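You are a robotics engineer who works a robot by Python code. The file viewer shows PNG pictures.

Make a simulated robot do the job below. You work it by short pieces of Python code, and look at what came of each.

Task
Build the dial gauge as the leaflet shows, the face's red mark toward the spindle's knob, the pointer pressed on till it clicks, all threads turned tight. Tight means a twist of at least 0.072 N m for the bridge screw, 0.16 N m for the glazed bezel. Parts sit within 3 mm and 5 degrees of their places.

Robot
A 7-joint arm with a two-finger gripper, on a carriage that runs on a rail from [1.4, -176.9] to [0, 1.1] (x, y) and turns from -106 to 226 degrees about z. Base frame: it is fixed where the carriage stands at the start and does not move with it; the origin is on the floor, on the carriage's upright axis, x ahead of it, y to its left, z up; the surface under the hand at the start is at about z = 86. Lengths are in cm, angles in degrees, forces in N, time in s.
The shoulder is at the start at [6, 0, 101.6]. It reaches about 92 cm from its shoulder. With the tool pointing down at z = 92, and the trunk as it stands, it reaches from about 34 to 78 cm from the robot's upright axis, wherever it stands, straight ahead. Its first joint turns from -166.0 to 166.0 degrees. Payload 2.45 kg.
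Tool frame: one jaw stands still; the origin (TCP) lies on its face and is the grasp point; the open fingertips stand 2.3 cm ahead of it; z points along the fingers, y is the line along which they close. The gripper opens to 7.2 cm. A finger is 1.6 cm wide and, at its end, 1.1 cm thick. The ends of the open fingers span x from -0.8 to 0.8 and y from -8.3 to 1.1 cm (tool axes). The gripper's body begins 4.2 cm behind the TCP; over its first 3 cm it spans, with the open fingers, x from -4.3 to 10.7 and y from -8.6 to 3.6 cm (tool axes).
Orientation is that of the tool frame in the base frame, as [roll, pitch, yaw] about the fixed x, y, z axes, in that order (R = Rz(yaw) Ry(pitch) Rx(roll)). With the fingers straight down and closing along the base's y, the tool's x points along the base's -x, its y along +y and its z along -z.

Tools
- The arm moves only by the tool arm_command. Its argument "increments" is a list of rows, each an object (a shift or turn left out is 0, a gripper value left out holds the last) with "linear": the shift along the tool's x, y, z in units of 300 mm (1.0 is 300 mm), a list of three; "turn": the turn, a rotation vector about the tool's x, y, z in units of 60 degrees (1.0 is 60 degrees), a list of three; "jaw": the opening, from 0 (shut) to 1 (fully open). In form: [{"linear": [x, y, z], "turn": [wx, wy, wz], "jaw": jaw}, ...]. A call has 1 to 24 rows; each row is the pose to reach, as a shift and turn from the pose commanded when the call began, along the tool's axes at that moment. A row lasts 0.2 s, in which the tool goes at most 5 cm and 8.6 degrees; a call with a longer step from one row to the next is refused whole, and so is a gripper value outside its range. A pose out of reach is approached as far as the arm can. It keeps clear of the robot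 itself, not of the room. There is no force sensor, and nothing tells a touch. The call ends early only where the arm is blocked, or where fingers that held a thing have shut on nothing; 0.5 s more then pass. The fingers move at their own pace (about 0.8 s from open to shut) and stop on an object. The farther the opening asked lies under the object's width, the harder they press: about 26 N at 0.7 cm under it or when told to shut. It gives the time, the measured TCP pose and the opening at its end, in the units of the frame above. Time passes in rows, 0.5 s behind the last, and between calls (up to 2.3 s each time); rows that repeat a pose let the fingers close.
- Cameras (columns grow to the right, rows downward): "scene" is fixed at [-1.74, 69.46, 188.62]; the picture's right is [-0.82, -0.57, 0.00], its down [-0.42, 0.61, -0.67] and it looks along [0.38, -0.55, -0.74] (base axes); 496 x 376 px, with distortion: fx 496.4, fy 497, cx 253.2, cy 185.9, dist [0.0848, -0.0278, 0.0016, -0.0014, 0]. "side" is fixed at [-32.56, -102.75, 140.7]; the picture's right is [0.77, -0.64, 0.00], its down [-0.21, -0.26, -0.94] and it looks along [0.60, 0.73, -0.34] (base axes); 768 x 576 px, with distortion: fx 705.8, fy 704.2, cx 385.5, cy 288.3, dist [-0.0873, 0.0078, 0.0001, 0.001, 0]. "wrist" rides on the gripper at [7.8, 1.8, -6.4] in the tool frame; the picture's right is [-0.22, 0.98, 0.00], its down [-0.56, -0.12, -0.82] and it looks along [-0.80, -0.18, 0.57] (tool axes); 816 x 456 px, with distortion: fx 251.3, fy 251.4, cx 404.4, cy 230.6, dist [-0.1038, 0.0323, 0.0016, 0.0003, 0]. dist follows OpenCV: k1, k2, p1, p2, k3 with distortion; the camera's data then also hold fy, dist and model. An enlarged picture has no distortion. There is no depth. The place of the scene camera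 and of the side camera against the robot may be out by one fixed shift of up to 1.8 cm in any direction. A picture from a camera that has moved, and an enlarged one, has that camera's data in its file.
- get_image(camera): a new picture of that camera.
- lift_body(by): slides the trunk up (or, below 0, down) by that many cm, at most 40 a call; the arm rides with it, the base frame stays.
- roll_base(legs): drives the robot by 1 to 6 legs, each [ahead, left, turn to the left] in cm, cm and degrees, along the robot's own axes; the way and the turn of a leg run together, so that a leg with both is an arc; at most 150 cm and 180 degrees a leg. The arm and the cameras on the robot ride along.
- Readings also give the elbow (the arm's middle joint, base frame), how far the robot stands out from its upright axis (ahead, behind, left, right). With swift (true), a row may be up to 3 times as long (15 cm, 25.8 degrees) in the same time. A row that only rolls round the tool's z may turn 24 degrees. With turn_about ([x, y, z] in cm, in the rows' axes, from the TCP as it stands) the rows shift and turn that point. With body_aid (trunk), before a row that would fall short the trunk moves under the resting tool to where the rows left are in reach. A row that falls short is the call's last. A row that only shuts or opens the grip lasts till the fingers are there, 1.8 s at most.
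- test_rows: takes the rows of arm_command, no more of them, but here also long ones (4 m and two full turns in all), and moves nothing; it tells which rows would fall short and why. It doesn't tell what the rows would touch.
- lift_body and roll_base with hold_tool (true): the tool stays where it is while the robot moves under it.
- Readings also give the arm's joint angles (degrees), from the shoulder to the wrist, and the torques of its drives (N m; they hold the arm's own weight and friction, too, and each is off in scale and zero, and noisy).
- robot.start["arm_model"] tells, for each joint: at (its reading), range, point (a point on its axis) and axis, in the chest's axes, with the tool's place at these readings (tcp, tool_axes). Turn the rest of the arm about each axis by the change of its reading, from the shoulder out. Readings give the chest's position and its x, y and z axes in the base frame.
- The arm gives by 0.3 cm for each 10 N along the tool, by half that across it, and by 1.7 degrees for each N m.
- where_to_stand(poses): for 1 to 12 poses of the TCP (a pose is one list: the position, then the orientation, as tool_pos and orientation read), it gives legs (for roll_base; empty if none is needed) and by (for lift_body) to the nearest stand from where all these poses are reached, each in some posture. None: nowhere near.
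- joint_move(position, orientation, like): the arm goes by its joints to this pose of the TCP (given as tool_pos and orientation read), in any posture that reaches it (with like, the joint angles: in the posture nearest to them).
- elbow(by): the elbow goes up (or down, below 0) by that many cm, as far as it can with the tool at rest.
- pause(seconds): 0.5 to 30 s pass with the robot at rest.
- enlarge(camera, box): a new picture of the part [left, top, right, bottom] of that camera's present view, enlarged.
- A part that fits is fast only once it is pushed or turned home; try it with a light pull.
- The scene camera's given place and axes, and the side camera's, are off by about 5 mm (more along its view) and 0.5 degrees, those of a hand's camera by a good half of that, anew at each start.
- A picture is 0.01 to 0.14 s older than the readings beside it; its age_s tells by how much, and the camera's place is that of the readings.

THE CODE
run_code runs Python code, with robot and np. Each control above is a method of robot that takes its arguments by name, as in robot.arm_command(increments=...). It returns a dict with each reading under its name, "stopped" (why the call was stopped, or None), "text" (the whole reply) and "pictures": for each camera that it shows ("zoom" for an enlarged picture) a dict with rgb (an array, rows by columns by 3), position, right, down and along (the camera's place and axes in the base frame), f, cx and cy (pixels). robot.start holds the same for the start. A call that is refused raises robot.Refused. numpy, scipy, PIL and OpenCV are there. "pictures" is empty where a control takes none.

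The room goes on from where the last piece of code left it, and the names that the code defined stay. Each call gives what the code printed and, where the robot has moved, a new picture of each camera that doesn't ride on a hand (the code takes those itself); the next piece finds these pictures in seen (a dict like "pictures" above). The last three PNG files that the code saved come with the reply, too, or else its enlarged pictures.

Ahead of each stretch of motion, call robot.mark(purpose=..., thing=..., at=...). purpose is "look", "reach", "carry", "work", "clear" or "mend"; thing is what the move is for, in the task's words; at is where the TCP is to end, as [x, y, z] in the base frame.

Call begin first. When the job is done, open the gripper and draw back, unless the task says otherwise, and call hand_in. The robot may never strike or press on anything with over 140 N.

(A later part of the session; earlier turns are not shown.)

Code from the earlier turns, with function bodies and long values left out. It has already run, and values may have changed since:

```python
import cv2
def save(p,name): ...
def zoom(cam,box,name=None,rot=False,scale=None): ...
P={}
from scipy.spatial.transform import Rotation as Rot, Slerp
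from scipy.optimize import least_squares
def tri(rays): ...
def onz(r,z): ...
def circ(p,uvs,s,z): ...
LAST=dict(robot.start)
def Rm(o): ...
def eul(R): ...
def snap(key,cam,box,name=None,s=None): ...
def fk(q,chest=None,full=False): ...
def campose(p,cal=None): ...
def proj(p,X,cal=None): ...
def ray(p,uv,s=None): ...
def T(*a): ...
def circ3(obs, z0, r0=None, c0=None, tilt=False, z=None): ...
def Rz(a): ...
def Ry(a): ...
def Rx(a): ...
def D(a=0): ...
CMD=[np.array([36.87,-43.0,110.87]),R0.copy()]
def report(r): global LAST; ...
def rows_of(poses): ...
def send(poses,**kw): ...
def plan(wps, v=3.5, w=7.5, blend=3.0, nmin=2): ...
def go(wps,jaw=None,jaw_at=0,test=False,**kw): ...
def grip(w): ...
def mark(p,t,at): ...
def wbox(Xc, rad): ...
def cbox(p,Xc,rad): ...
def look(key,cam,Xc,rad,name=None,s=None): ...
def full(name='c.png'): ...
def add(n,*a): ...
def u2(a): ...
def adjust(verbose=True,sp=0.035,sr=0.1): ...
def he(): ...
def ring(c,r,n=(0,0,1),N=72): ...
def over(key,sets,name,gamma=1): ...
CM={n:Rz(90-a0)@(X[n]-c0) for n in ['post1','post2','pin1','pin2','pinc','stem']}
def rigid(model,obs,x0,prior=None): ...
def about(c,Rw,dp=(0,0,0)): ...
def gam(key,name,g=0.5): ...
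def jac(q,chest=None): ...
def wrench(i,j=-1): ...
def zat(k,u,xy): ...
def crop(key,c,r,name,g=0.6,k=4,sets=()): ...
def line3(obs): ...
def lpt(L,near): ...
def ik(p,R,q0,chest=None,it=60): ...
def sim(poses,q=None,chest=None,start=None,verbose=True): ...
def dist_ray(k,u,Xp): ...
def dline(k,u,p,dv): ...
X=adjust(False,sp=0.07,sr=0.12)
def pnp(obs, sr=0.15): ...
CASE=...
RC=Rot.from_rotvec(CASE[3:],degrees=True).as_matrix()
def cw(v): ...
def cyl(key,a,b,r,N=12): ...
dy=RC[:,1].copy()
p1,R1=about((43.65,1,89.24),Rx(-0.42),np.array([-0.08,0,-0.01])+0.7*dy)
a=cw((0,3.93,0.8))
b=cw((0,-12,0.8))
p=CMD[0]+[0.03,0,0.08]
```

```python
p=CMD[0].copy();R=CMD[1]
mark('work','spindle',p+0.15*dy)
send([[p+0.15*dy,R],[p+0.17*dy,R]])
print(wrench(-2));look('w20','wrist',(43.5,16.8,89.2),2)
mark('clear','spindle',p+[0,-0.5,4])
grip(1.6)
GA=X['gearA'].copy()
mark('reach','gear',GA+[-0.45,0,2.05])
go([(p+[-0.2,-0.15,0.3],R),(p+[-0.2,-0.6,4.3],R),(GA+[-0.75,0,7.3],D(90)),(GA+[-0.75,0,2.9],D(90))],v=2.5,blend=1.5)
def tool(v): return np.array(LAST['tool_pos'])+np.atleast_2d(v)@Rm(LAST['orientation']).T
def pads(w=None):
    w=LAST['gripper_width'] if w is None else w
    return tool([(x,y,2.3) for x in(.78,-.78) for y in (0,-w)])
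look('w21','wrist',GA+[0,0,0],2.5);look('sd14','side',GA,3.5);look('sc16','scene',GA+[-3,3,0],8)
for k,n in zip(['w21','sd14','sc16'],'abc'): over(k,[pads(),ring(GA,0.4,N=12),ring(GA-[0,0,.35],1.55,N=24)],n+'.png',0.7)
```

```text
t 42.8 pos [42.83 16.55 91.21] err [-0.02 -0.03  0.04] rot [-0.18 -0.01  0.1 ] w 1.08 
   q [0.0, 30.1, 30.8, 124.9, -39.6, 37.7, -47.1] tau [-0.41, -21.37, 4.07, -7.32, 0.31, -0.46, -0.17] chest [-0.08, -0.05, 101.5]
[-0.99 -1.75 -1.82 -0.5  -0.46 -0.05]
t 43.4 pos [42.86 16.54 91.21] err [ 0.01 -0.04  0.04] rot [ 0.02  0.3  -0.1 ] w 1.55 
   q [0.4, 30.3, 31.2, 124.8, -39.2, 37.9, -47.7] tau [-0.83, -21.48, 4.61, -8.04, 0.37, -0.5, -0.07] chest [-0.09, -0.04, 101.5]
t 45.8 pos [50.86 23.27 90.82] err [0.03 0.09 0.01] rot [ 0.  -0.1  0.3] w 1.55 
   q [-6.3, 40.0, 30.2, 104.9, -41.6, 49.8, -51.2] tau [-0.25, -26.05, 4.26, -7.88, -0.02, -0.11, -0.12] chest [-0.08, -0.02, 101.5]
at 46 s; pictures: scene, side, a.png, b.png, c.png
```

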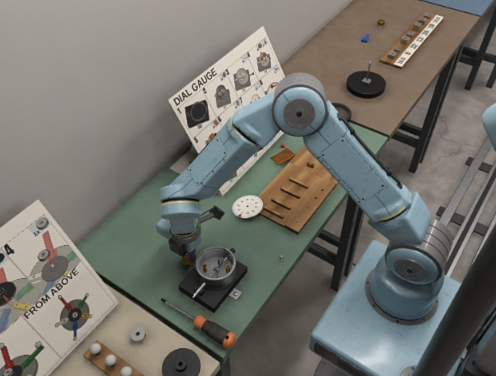

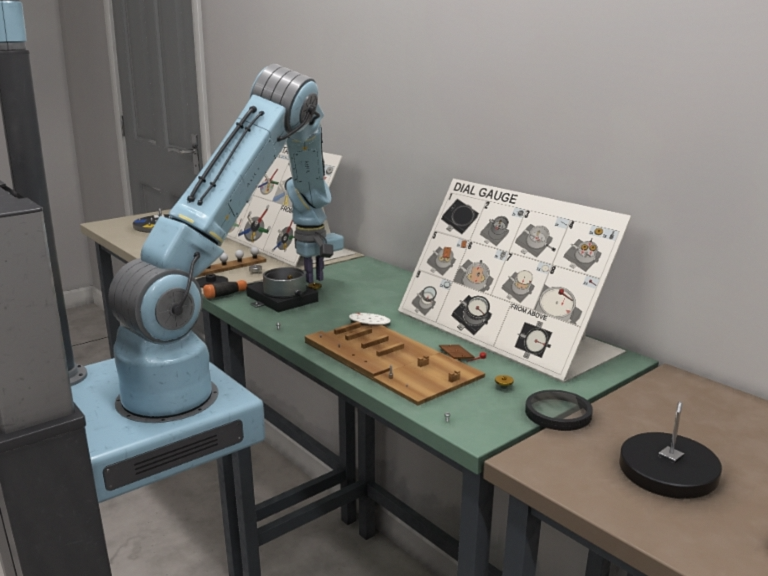

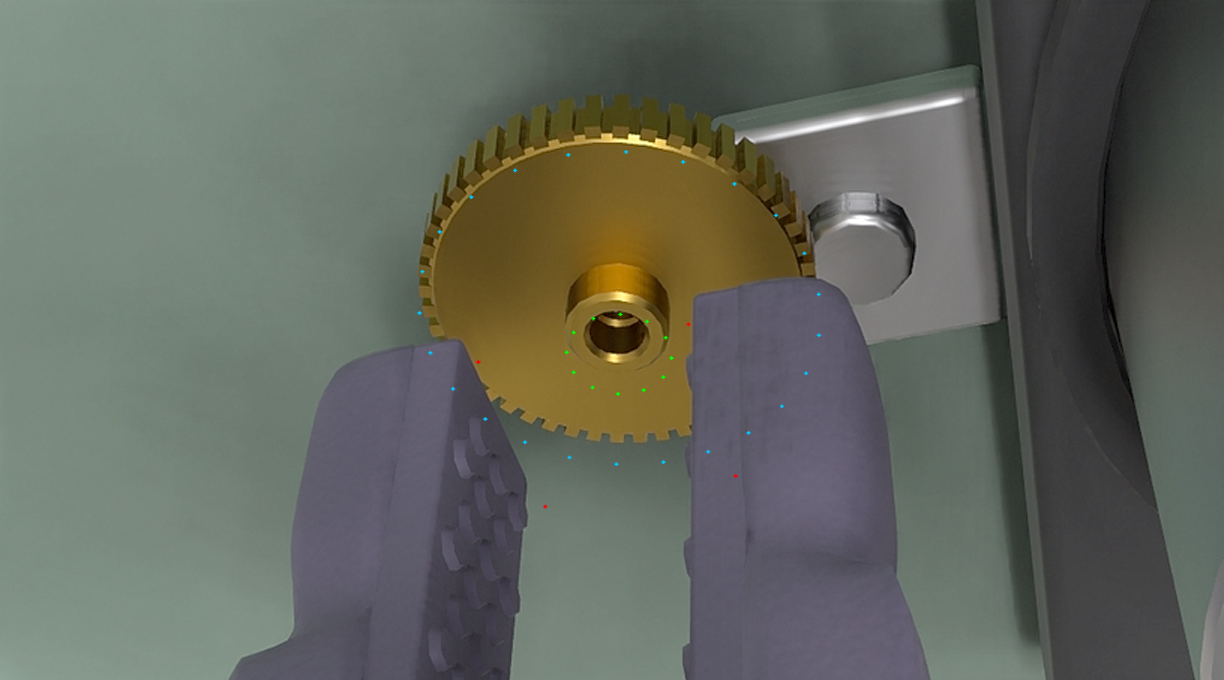

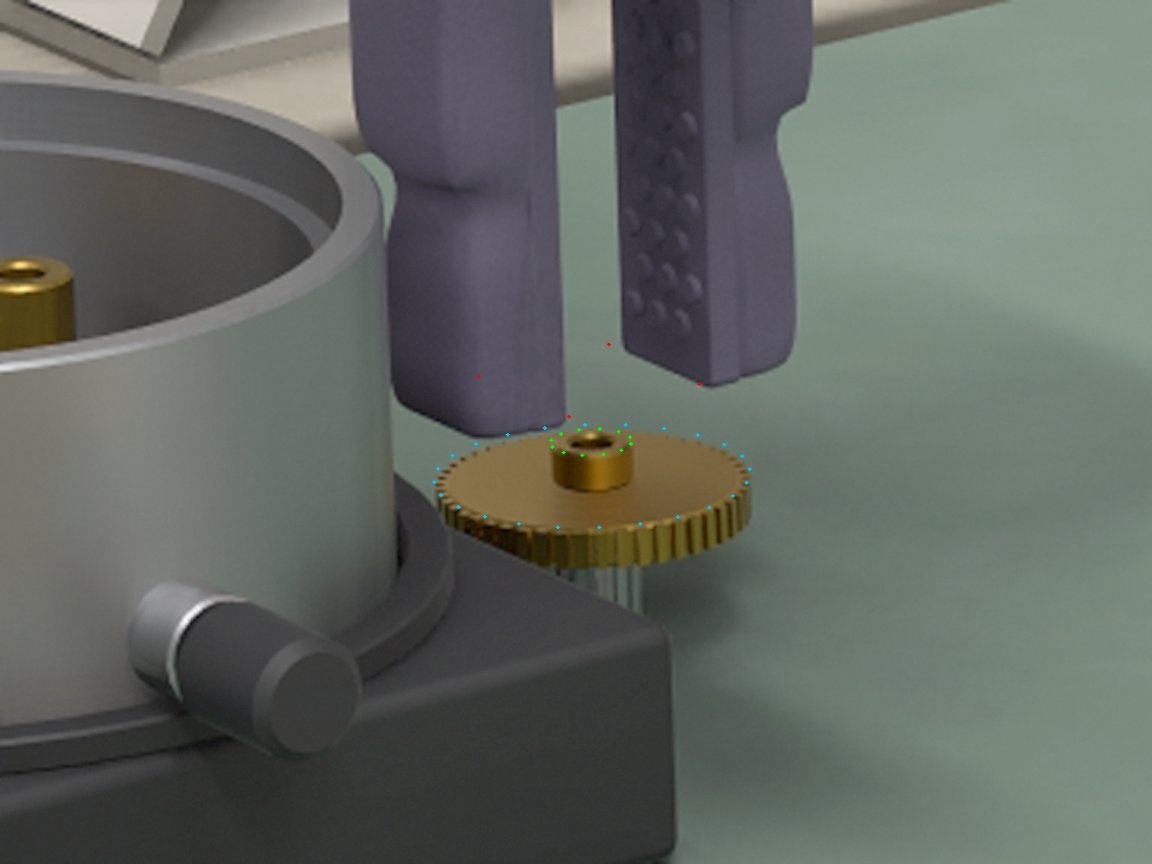

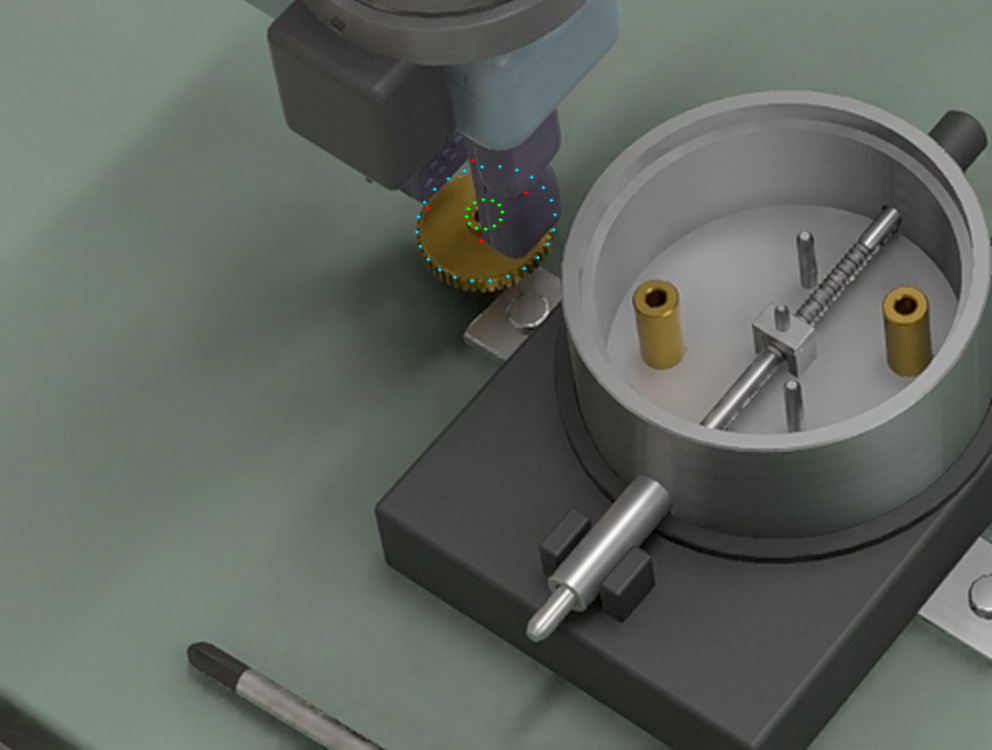

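```python
HE=[np.array([7.86,1.88,-6.39]),Rot.from_rotvec([-39.09,-48.82,93.92],degrees=True).as_matrix()]
def tproj(k,V,he_=None):
    p=P[k];o,R=he_ or HE;Y=(np.asarray(V,float)-o)@R
    return (np.stack([p['f']*Y[...,0]/Y[...,2]+p['cx'],p['f']*Y[...,1]/Y[...,2]+p['cy']],-1)+.5)*p['s']-.5
def tray(k,uv):
    p=P[k];s=p['s'];u=(uv[0]+.5)/s-.5; v=(uv[1]+.5)/s-.5
    d=HE[1]@np.array([(u-p['cx'])/p['f'],(v-p['cy'])/p['f'],1]);return HE[0],d/np.linalg.norm(d)
FO=[('wf',(497,173),1,None),('w21',(694,295),1,None),('w20',(700,143),1,None),('w16',(658,289),1,None),
('wf2',(695,157),1,7.19),('wf2',(845,307),-1,7.19),('w21',(461,338),1,1.55),('w21',(527,479),-1,1.55),('w20',(491,181),1,1.08),('w16',(398,336),1,2.36),('w16',(456,441),-1,2.36)]
for k,u,sx,w in FO: print(k,sx,w,onz(tray(k,u),2.3))
print('hub in tool',[ (z,onz(tray('w21',(617,335)),z)) for z in (2.8,2.9,3.0)])
print('side: fixed corner',zat('sd14',(566,425),tool((0.78,0.04,2.3))[0]),'moving',zat('sd14',(712,387),tool((0.78,-1.6,2.3))[0]),zat('sd14',(622,346),tool((-0.78,-1.6,2.3))[0]),pads())
print('hub top',zat('sd14',(592,442),GA),'disc',zat('sd14',(593,478),GA))
```

```text
wf 1 None [0.745 0.145 2.3  ]
w21 1 None [0.749 0.148 2.3  ]
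w20 1 None [0.753 0.145 2.3  ]
w16 1 None [0.742 0.141 2.3  ]
wf2 1 7.19 [ 0.735 -7.139  2.3  ]
wf2 -1 7.19 [-0.755 -7.144  2.3  ]
w21 1 1.55 [ 0.742 -1.57   2.3  ]
w21 -1 1.55 [-0.749 -1.567  2.3  ]
w20 1 1.08 [ 0.753 -1.076  2.3  ]
w16 1 2.36 [ 0.743 -2.359  2.3  ]
w16 -1 2.36 [-0.722 -2.348  2.3  ]
hub in tool [(2.8, array([ 0.098, -0.608,  2.8  ])), (2.9, array([ 0.013, -0.635,  2.9  ])), (3.0, array([-0.071, -0.662,  3.   ]))]
side: fixed corner [50.833 22.486 88.437] moving [52.54  22.449 88.473] [52.537 24.006 88.488] [[50.868 22.49  88.52 ]
 [52.418 22.498 88.523]
 [50.86  24.05  88.52 ]
 [52.41  24.058 88.523]]
hub top [51.593 23.176 87.909] disc [51.592 23.177 87.534]
at 46 s; pictures: none, as the robot has not moved
```

```python
HE[0]=np.array([7.86,1.805,-6.39])
p=CMD[0].copy();R=CMD[1]
go([(p+[0.15,-0.05,-0.6],R),(p+[0.26,-0.05,-0.86],R)],v=0.5,blend=0.2)
look('sd15','side',GA,3.5,'a.png')
grip(0)
look('sd16','side',GA,3.5,'b.png');look('w22','wrist',GA,2.5,'c.png')
print(onz(tray('w22',(617,335)),2.0))
```

```text
t 46.9 pos [51.25 23.11 90.04] err [ 0.16 -0.02  0.09] rot [ 0.  -0.1  0.3] w 1.55 
   q [-6.4, 41.0, 29.6, 104.7, -41.9, 48.9, -50.8] tau [-0.21, -25.26, 3.13, -8.28, -0.03, -0.22, -0.07] chest [-0.09, -0.02, 101.5]
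t 47.7 pos [51.23 23.13 90.02] err [ 0.14 -0.    0.07] rot [ 0.  -0.1  0.3] w 0.67 
   q [-6.5, 41.0, 29.6, 104.7, -41.9, 48.8, -50.7] tau [0.04, -25.97, 3.79, -7.97, 0.0, -0.12, -0.08] chest [-0.08, -0.02, 101.5]
[ 0.171 -0.533  2.   ]
at 48 s; pictures: scene, side, a.png, b.png, c.png
```

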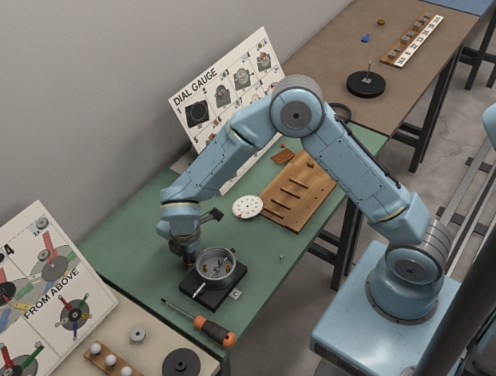

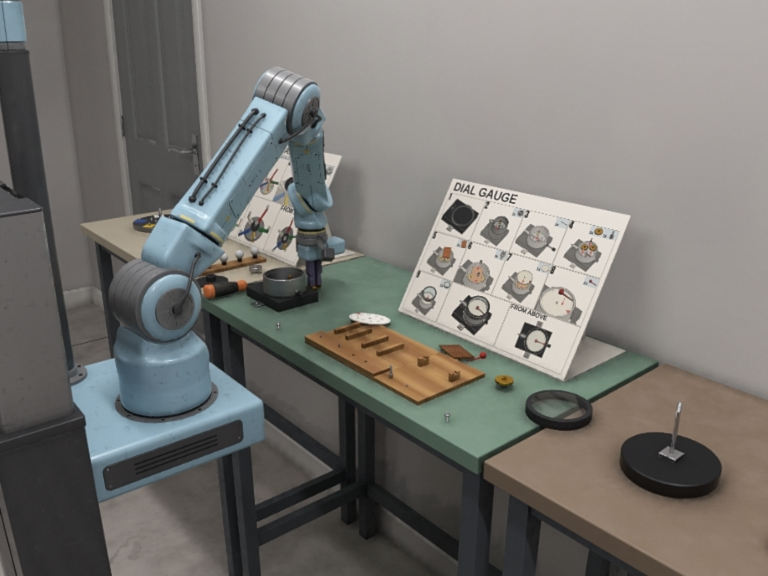

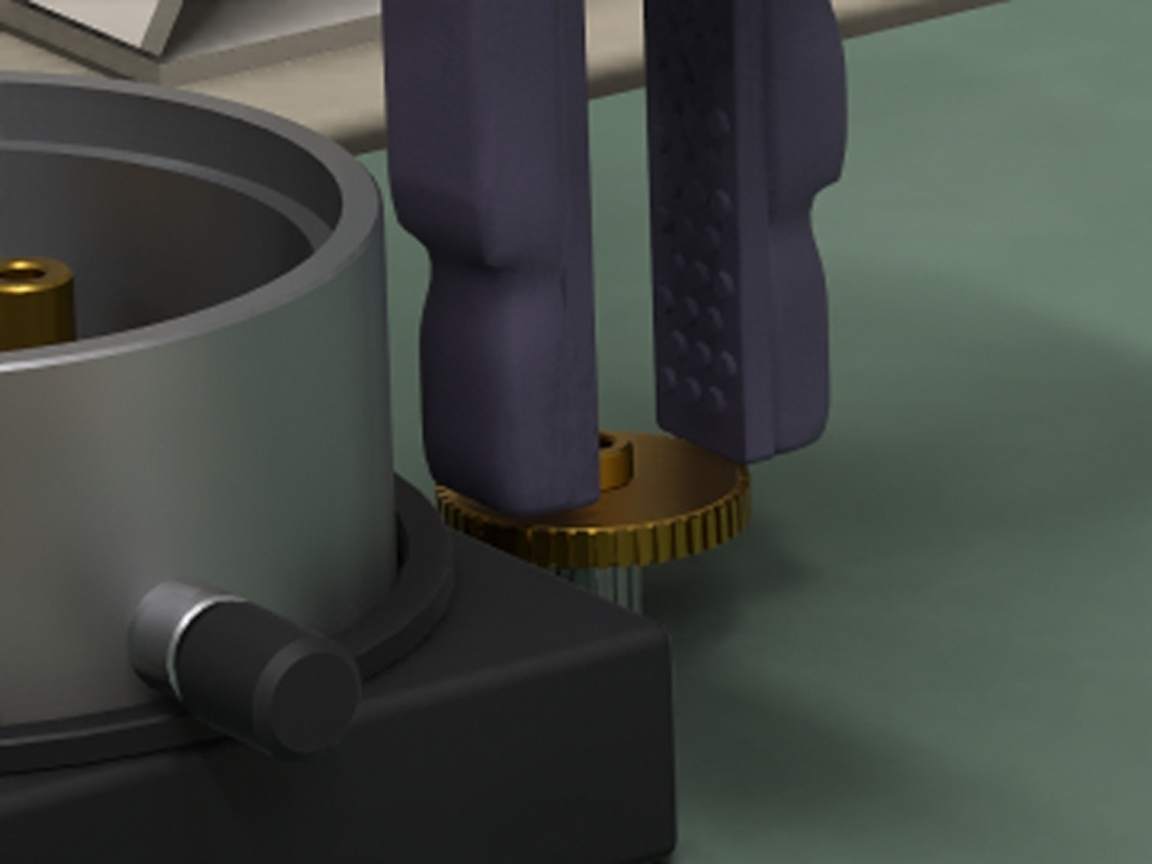

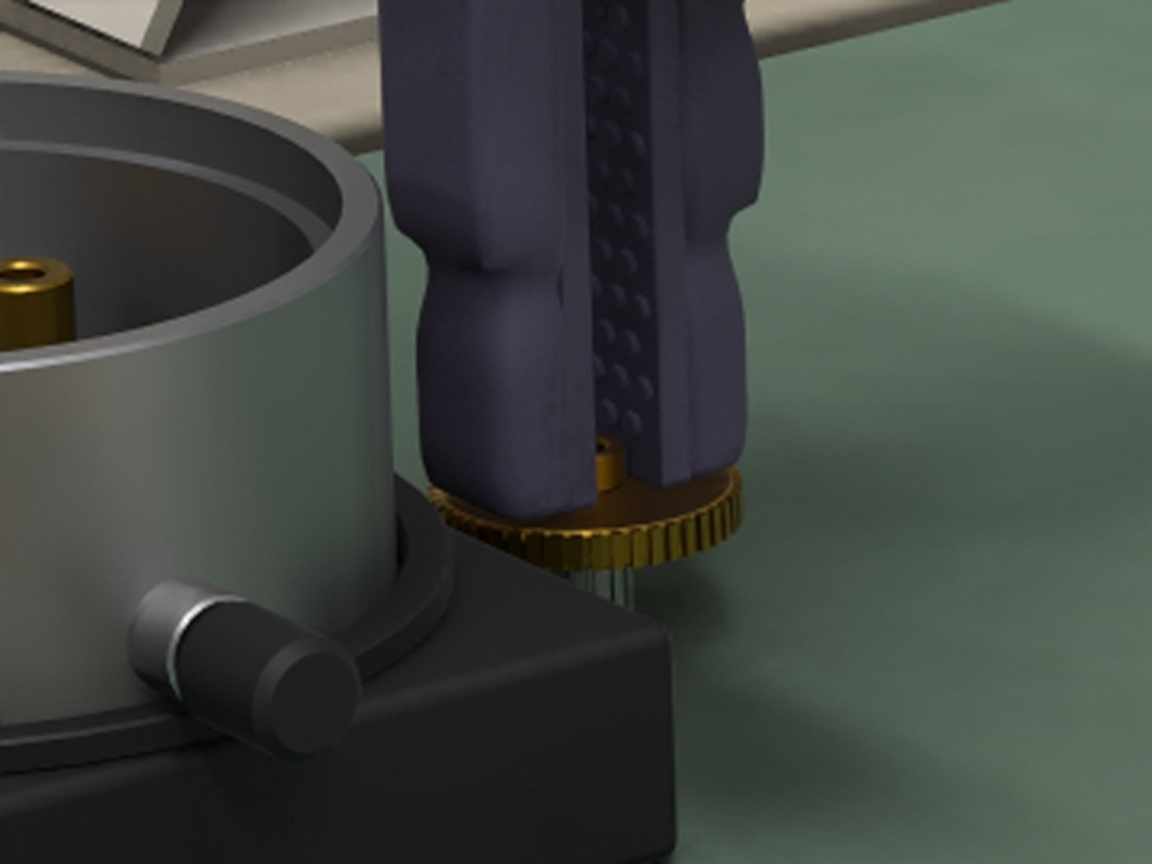

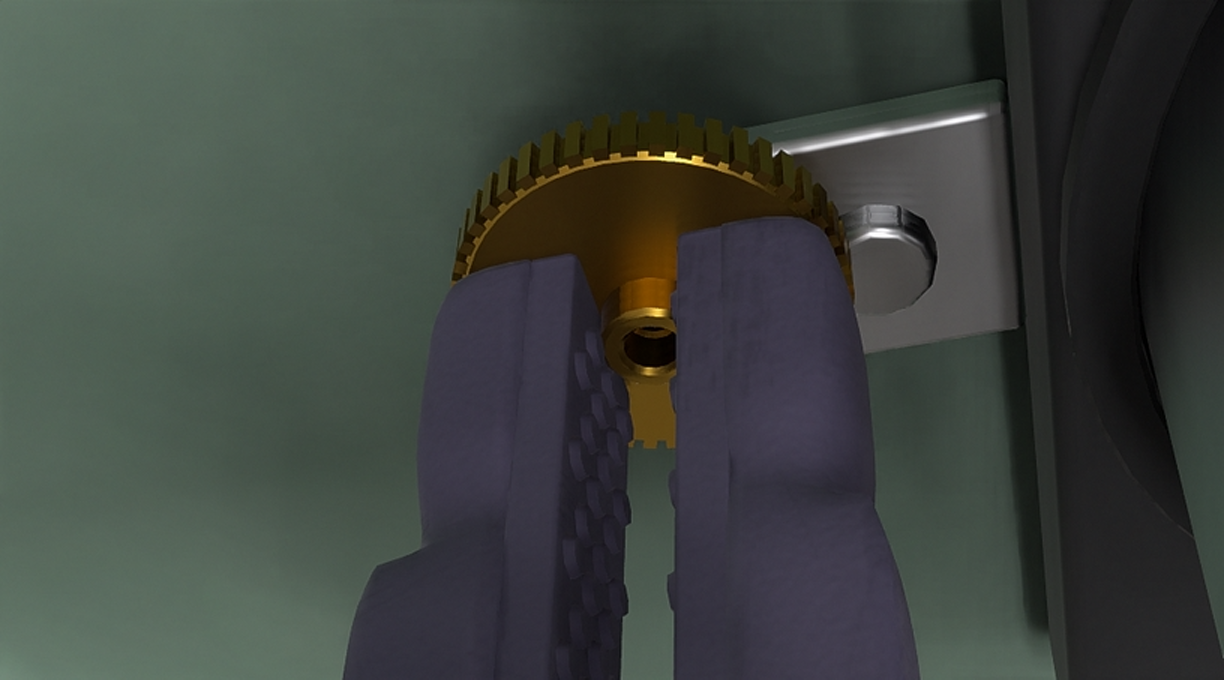

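```python
gt=onz(tray('w22',(650,350)),2.05);print(gt)
R=D(90);p=CMD[0].copy()
tgt=cw(CM['pin1'])-R@np.array([gt[0],gt[1],0]);tgt[2]=0
mark('carry','gear',tgt+[0,0,92.7])
go([(p+[0,0,7.2],R),(tgt+[0,0,97.3],R),(tgt+[0,0,94.8],R)],v=2.5,blend=1.5)
def casepts(): return [cw(CM[n]) for n in ['post1','post2','pin1','pin2','pinc']]
look('w23','wrist',(43.2,22.6,90.5),3.8);look('sd17','side',(42.5,23,92),4);look('sc17','scene',(43,23,91),4)
G=cw(CM['pin1']);G[2]=CMD[0][2]-2.42
for k,n in zip(['w23','sd17','sc17'],'abc'): over(k,[casepts(),ring(G,1.55,N=24)],n+'.png',0.7)
```

```text
[-0.079 -0.344  2.05 ]
t 50.1 pos [41.59 23.72 94.89] err [-0.13 -0.03  0.09] rot [ 0.  -0.1  0.3] w 0.67 
   q [-6.4, 28.9, 35.2, 118.7, -38.0, 46.3, -43.7] tau [0.0, -20.96, 2.95, -8.7, -0.01, -0.06, -0.03] chest [-0.08, -0.01, 101.57]
at 50 s; pictures: scene, side, a.png, b.png, c.png
```

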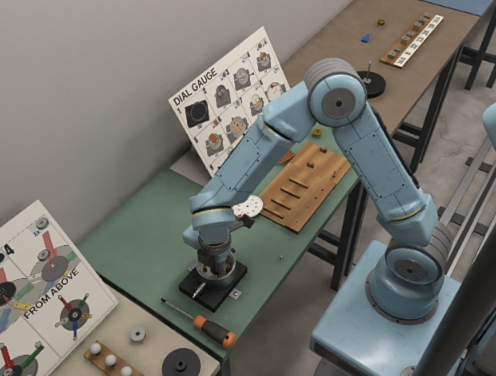

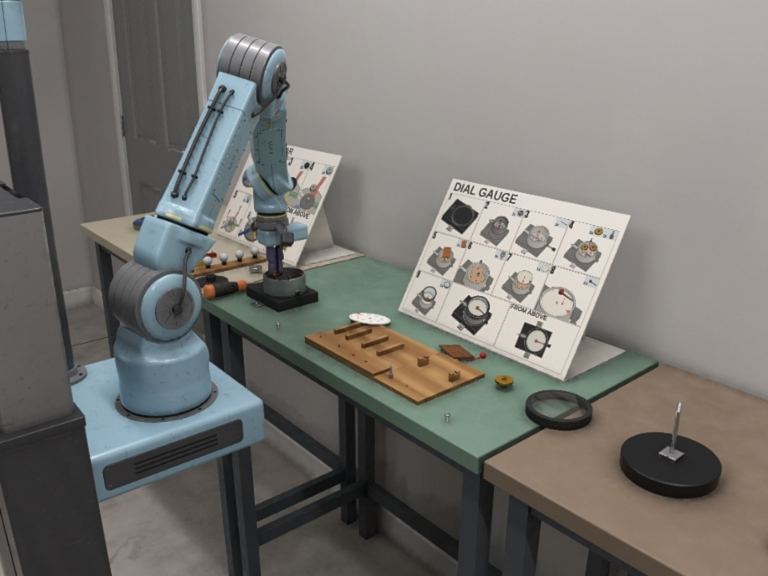

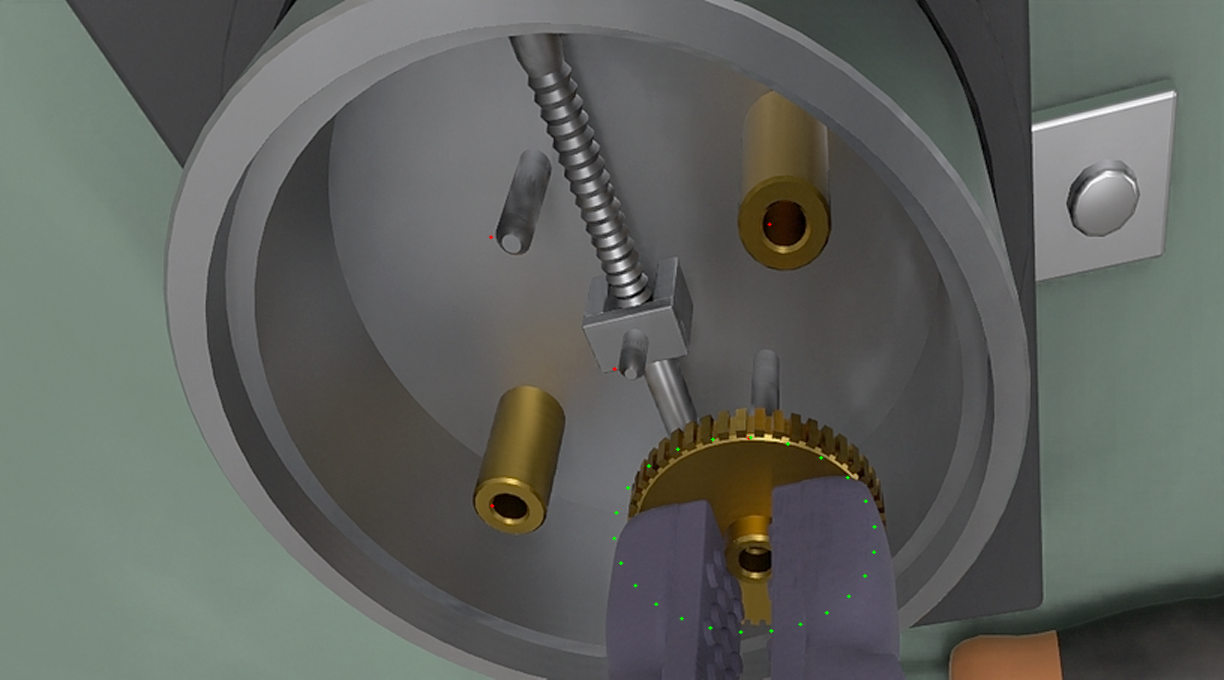

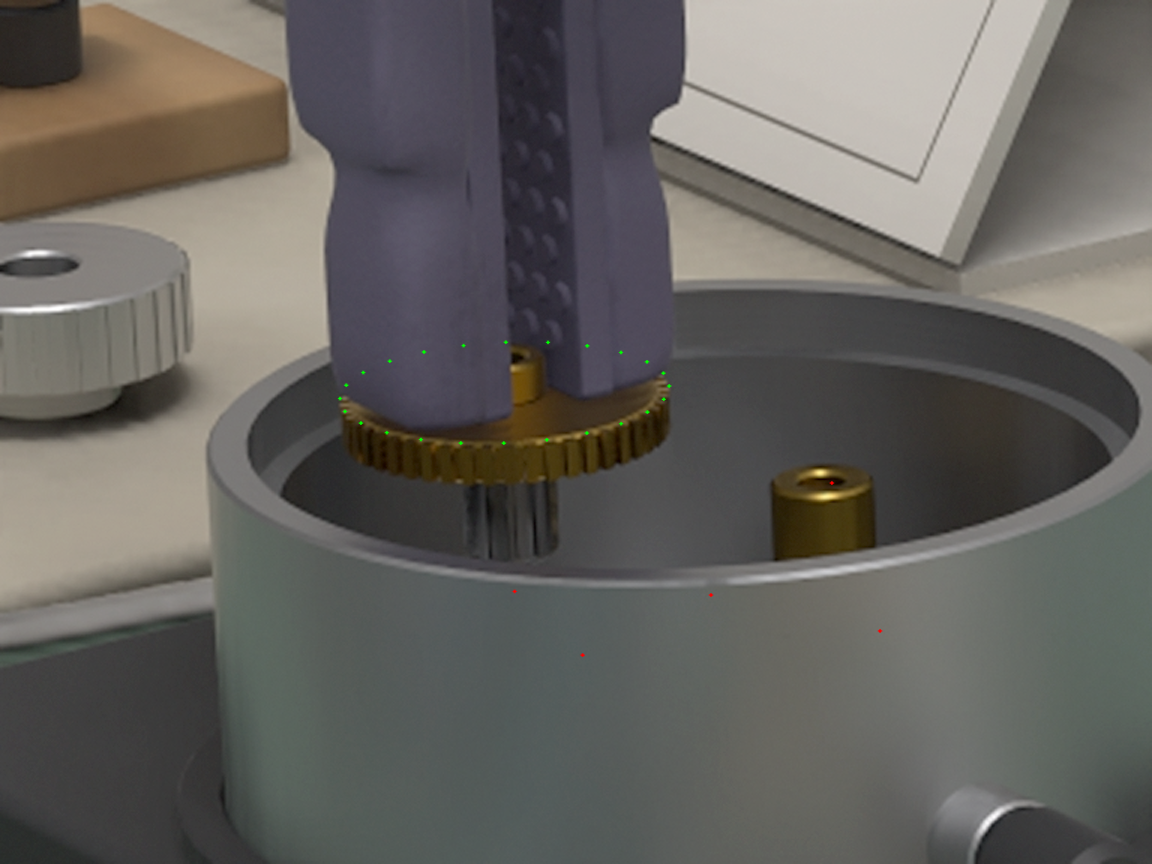

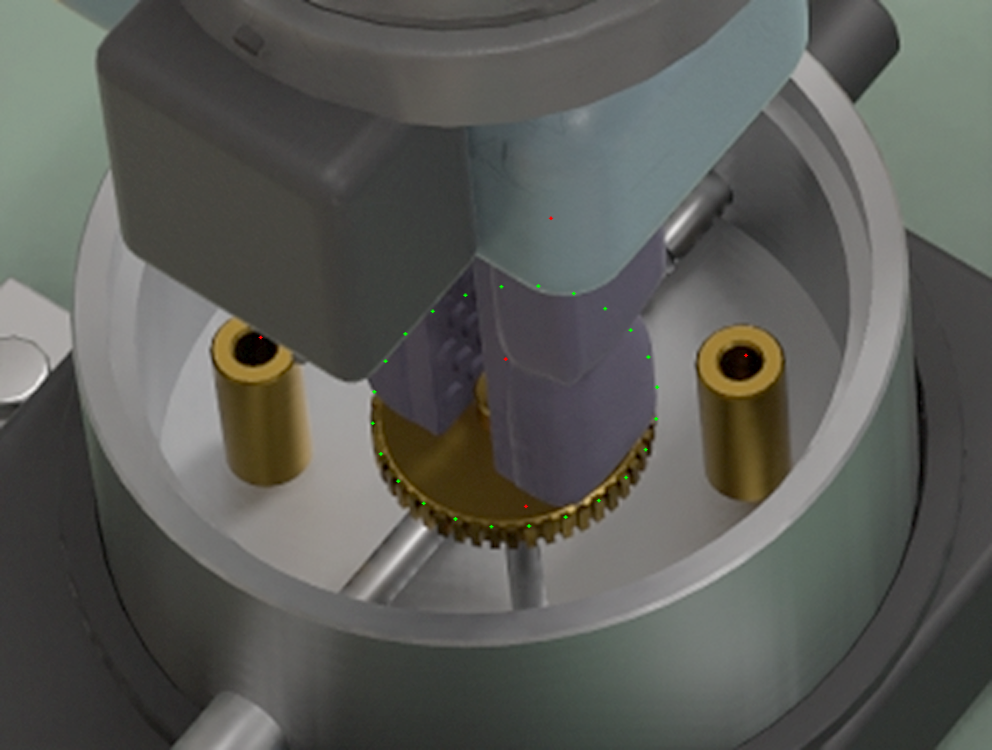

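```python
def setcase(obs):
    global CASE,RC
    CASE,res=rigid(CM,obs,np.array([43.4,22.5,88.44,0,0,0.4]),np.array([1,1,.005,.02,.02,1]))
    RC=Rot.from_rotvec(CASE[3:],degrees=True).as_matrix();print('CASE',CASE,res)
setcase([('post1','sc17',(255,347)),('post2','sc17',(740,361)),('post1','sd17',(821,481)),('pin1','sc16',(792,386)),('pin2','sc16',(805,237)),('pinc','sc16',(781,308)),('post1','sc16',(656,297)),('post2','sc16',(905,304))])
def toolfit(obs,sr=0.15):
    # obs: (world point, pic, uv) -> true tool pose (p,R) seen by the hand camera
    p0=(np.array(LAST['tool_pos'])+CMD[0])/2;Rr=Rm(LAST['orientation']);Rr=Rot.from_rotvec(Rot.from_matrix(Rr@CMD[1].T).as_rotvec()*0.5).as_matrix()@CMD[1]
    def un(x): return p0+x[:3],Rot.from_rotvec(x[3:],degrees=True).as_matrix()@Rr
    def f(x):
        p,R=un(x);return np.r_[np.ravel([tproj(k,R.T@(np.array(W)-p))-u for W,k,u in obs])/1.5,x[:3]/0.15,x[3:]/sr]
    s=least_squares(f,np.zeros(6));p,R=un(s.x);print('tool',p,'vs cmd',p-CMD[0],Rot.from_matrix(R@CMD[1].T).as_rotvec(degrees=True),'res',(1.5*s.fun[:2*len(obs)]).round(1));return p,R
p,R=toolfit([(cw(CM['post1']),'w23',(510,505)),(cw(CM['post2']),'w23',(784,223)),(cw(CM['pin2']),'w23',(511,243)),(cw(CM['pinc']),'w23',(630,373))])
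g=onz(tray('w23',(756,559)),2.05);print(g,p+R@(g+[0,0,1.85]),cw(CM['pin1']))
for n,u in [('post1',(510,505)),('post2',(784,223)),('pin2',(511,243)),('pinc',(630,373))]:
    o,d=tray('w23',u);W=onz((p+R@o,R@d),cw(CM[n])[2]);print(n,RC.T@(W-CASE[:3]),CM[n])
o,d=tray('w23',(766,361));print('pin1 foot',onz((p+R@o,R@d),88.8));o,d=tray('w23',(535,166));print('pin2 foot',onz((p+R@o,R@d),88.8),cw(CM['pin2']))
print('gear',circ3([('sd17',[(341,400),(668,385),(505,443)]),('sc17',[(371,420),(505,529),(655,425),(600,500)])],92.4,r0=1.55))
```

```text
CASE [43.395 22.589 88.439 -0.001  0.002  0.984] [-0.9 -0.2  0.1  0.1  0.7 -0.8  1.3 -1.4 -0.4 -1.1  1.1  0.7 -0.3  1.5  0.9  1.9]
tool [41.74  23.768 94.837] vs cmd [0.021 0.013 0.037] [-0.02  -0.017  0.089] res [ 0.1  1.2 -0.   2.8 -0.9 -1.2  0.8 -3. ]
[-0.04  -0.322  2.05 ] [42.063 23.807 90.937] [42.041 23.938 90.366]
post1 [2.295 1.408 2.238] [2.303 1.429 2.238]
post2 [-2.308 -1.442  2.244] [-2.3   -1.414  2.244]
pin2 [ 0.732 -1.795  1.93 ] [ 0.735 -1.81   1.93 ]
pinc [0.023 0.028 1.971] [-0.002 -0.01   1.971]
pin1 foot [41.994 23.859 88.8  ]
pin2 foot [44.077 20.723 88.8  ] [44.161 20.793 90.369]
gear (array([42.065, 23.843, 92.364,  1.55 , -0.   ,  0.   ]), 0.0074)
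at 50 s; pictures: none, as the robot has not moved
```

```python
def inhand(key,name=None,box=(330,130,470,210)): return snap(key,'wrist',box,name)
def shift(k1,k2,c,r):
    s=P[k1]['s'];a=cv2.cvtColor(P[k1]['rgb'],cv2.COLOR_RGB2GRAY).astype(np.float32);b=cv2.cvtColor(P[k2]['rgb'],cv2.COLOR_RGB2GRAY).astype(np.float32)
    x,y,rx,ry=int(c[0]/s),int(c[1]/s),int(r[0]/s),int(r[1]/s);m=20
    M=cv2.matchTemplate(b[y-ry-m:y+ry+m,x-rx-m:x+rx+m],a[y-ry:y+ry,x-rx:x+rx],cv2.TM_CCOEFF_NORMED);_,v,_,l=cv2.minMaxLoc(M)
    return (np.array(l)-m)*s,round(v,2)
inhand('h0');ce=tproj('h0',(1.4,0,2.6))
p=CMD[0]+[-0.025,0.11,0];R=CMD[1]
go([(p+[0,0,-0.25],R),(p+[0,0,-1.0],R)],v=0.35,blend=0.1)
inhand('h1');sh=shift('h0','h1',ce,(90,22));W=wrench(-2);print(sh,W)
if np.abs(sh[0]).max()<5 and W[2]<7:
    go([(p+[0,0,-2.12],R)],v=0.45)
    inhand('h1');print(shift('h0','h1',ce,(90,22)),wrench(-3))
look('w24','wrist',(43.2,22.6,90.5),3.8,'a.png');look('sd18','side',(42.5,23,92),4,'b.png');look('sc18','scene',(43,23,91),4,'c.png')
```

```text
t 51.3 pos [41.69 23.81 93.85] err [-0.   -0.05  0.05] rot [ 0.  -0.1  0.1] w 0.67 
   q [-7.1, 29.9, 34.4, 119.2, -38.5, 44.8, -42.4] tau [-0.01, -20.56, 3.31, -7.53, -0.13, -0.03, 0.01] chest [-0.08, -0.02, 101.57]
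(array([0., 0.]), 0.75) [3.2  0.77 1.9  0.02 0.74 0.04]
t 52.5 pos [41.77 23.87 92.67] err [ 0.08  0.01 -0.01] rot [ 0.  -0.1  0.2] w 0.67 
   q [-8.1, 31.2, 33.2, 119.6, -39.4, 43.0, -40.7] tau [-0.41, -22.07, 2.82, -8.61, 0.05, -0.04, -0.04] chest [-0.08, -0.02, 101.57]
(array([0. , 1.5]), 0.59) [ 1.44  1.41 -2.17 -0.28  0.19 -0.  ]
at 53 s; pictures: scene, side, a.png, b.png, c.png
```

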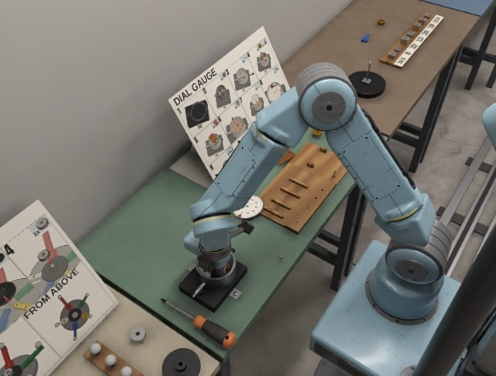

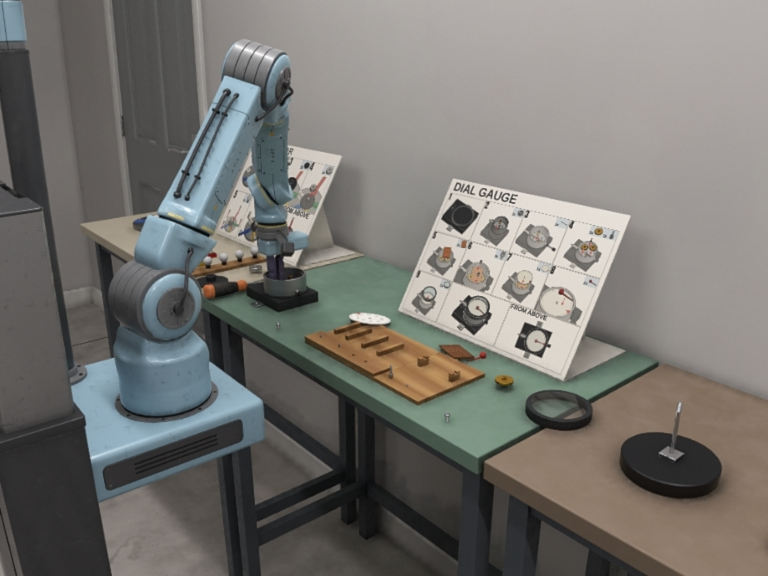

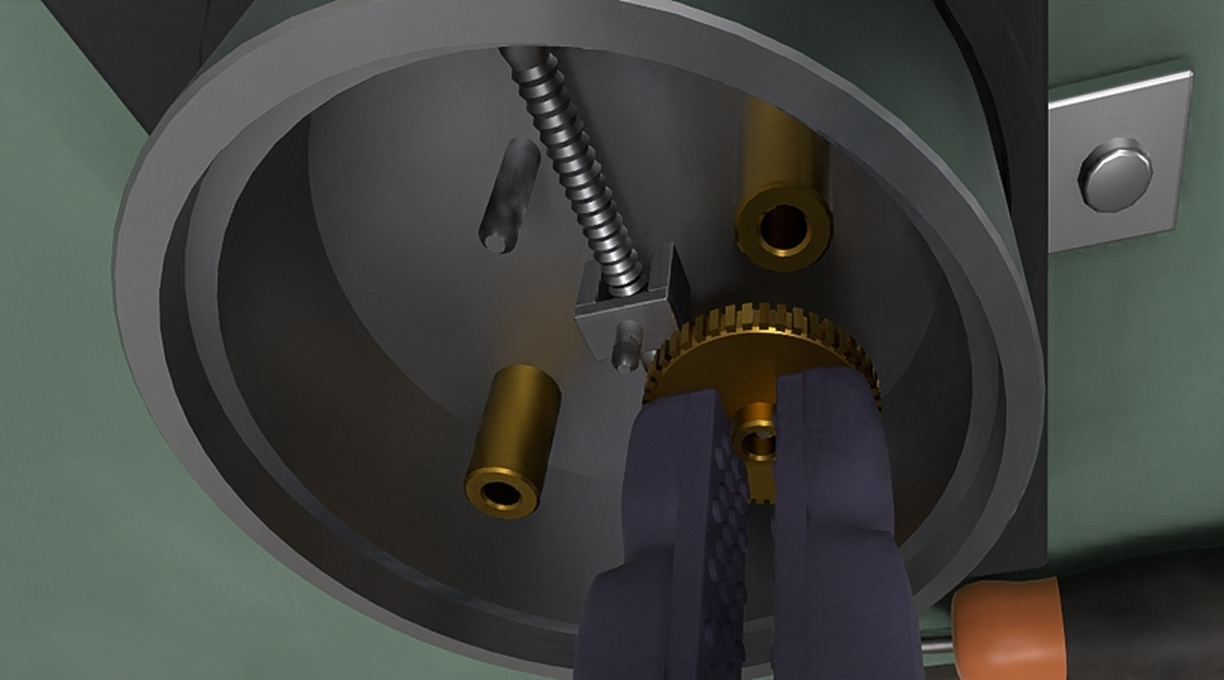

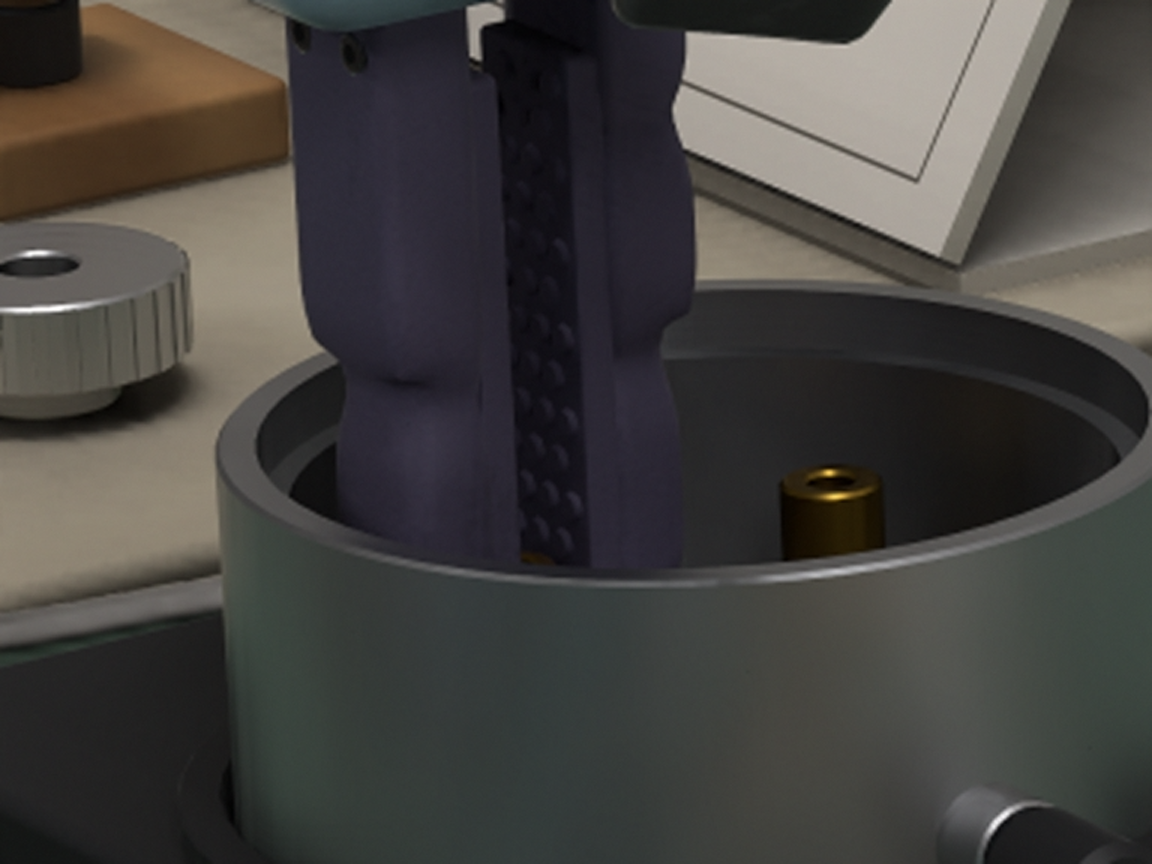

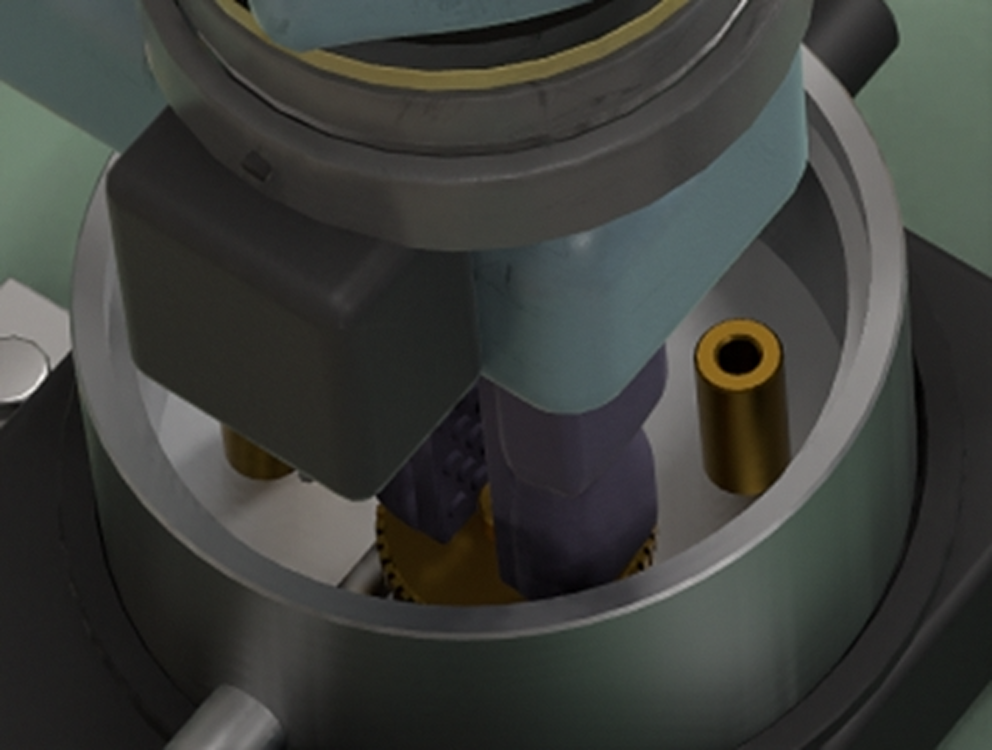

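```python
p=CMD[0].copy();R=CMD[1]
mark('work','gear',p+[0,0,-0.22])
send([[p+[0,0,-0.22],R]]);inhand('h1');print(shift('h0','h1',ce,(90,22)),wrench(-4))
look('w24b','wrist',(43.2,22.6,90.5),3.8,'c.png')
mark('clear','gear',p+[0,0,4])
grip(1.5)
GB=X['gearB'].copy()
mark('reach','gear',GB+[-0.4,0,2.05])
go([(p+[-0.15,0,0.3],R),(p+[-0.15,0,5],R),(GB+[-0.75,0,8],R),(GB+[-0.75,0,2.9],R)],v=4.5,blend=2.5)
look('w25','wrist',GB,2.5,'a.png');look('sd19','side',GB,3.0)
over('sd19',[pads(),ring(GB,0.4,N=12)],'b.png',0.7)
```

```text
t 52.9 pos [41.77 23.87 92.64] err [0.08 0.01 0.18] rot [ 0.  -0.2  0.2] w 0.67 
   q [-8.2, 31.2, 33.1, 119.6, -39.5, 42.8, -40.5] tau [-1.0, -18.56, 2.72, -6.34, -0.12, -0.25, -0.02] chest [-0.01, -0.01, 101.61]
(array([0. , 1.5]), 0.57) [ 3.96  0.47  8.07 -0.14  1.    0.01]
t 53.5 pos [41.71 23.89 92.71] err [0.02 0.03 0.25] rot [ 0.  -0.2  0.2] w 1.47 
   q [-8.2, 31.2, 33.1, 119.7, -39.5, 42.8, -40.5] tau [-0.01, -19.11, 2.81, -7.96, -0.11, -0.25, -0.03] chest [-0.01, -0.01, 101.6]
t 57.5 pos [ 48.55 -35.12  90.93] err [ 0.08 -0.07  0.11] rot [ 0.  -0.1  0.2] w 1.51 
   q [57.0, 44.1, 26.8, 94.5, -39.8, 55.3, -124.3] tau [0.46, -28.35, 3.24, -8.61, 0.15, -0.2, -0.03] chest [0.01, 0.01, 101.58]
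at 58 s; pictures: scene, side, c.png, a.png, b.png
```

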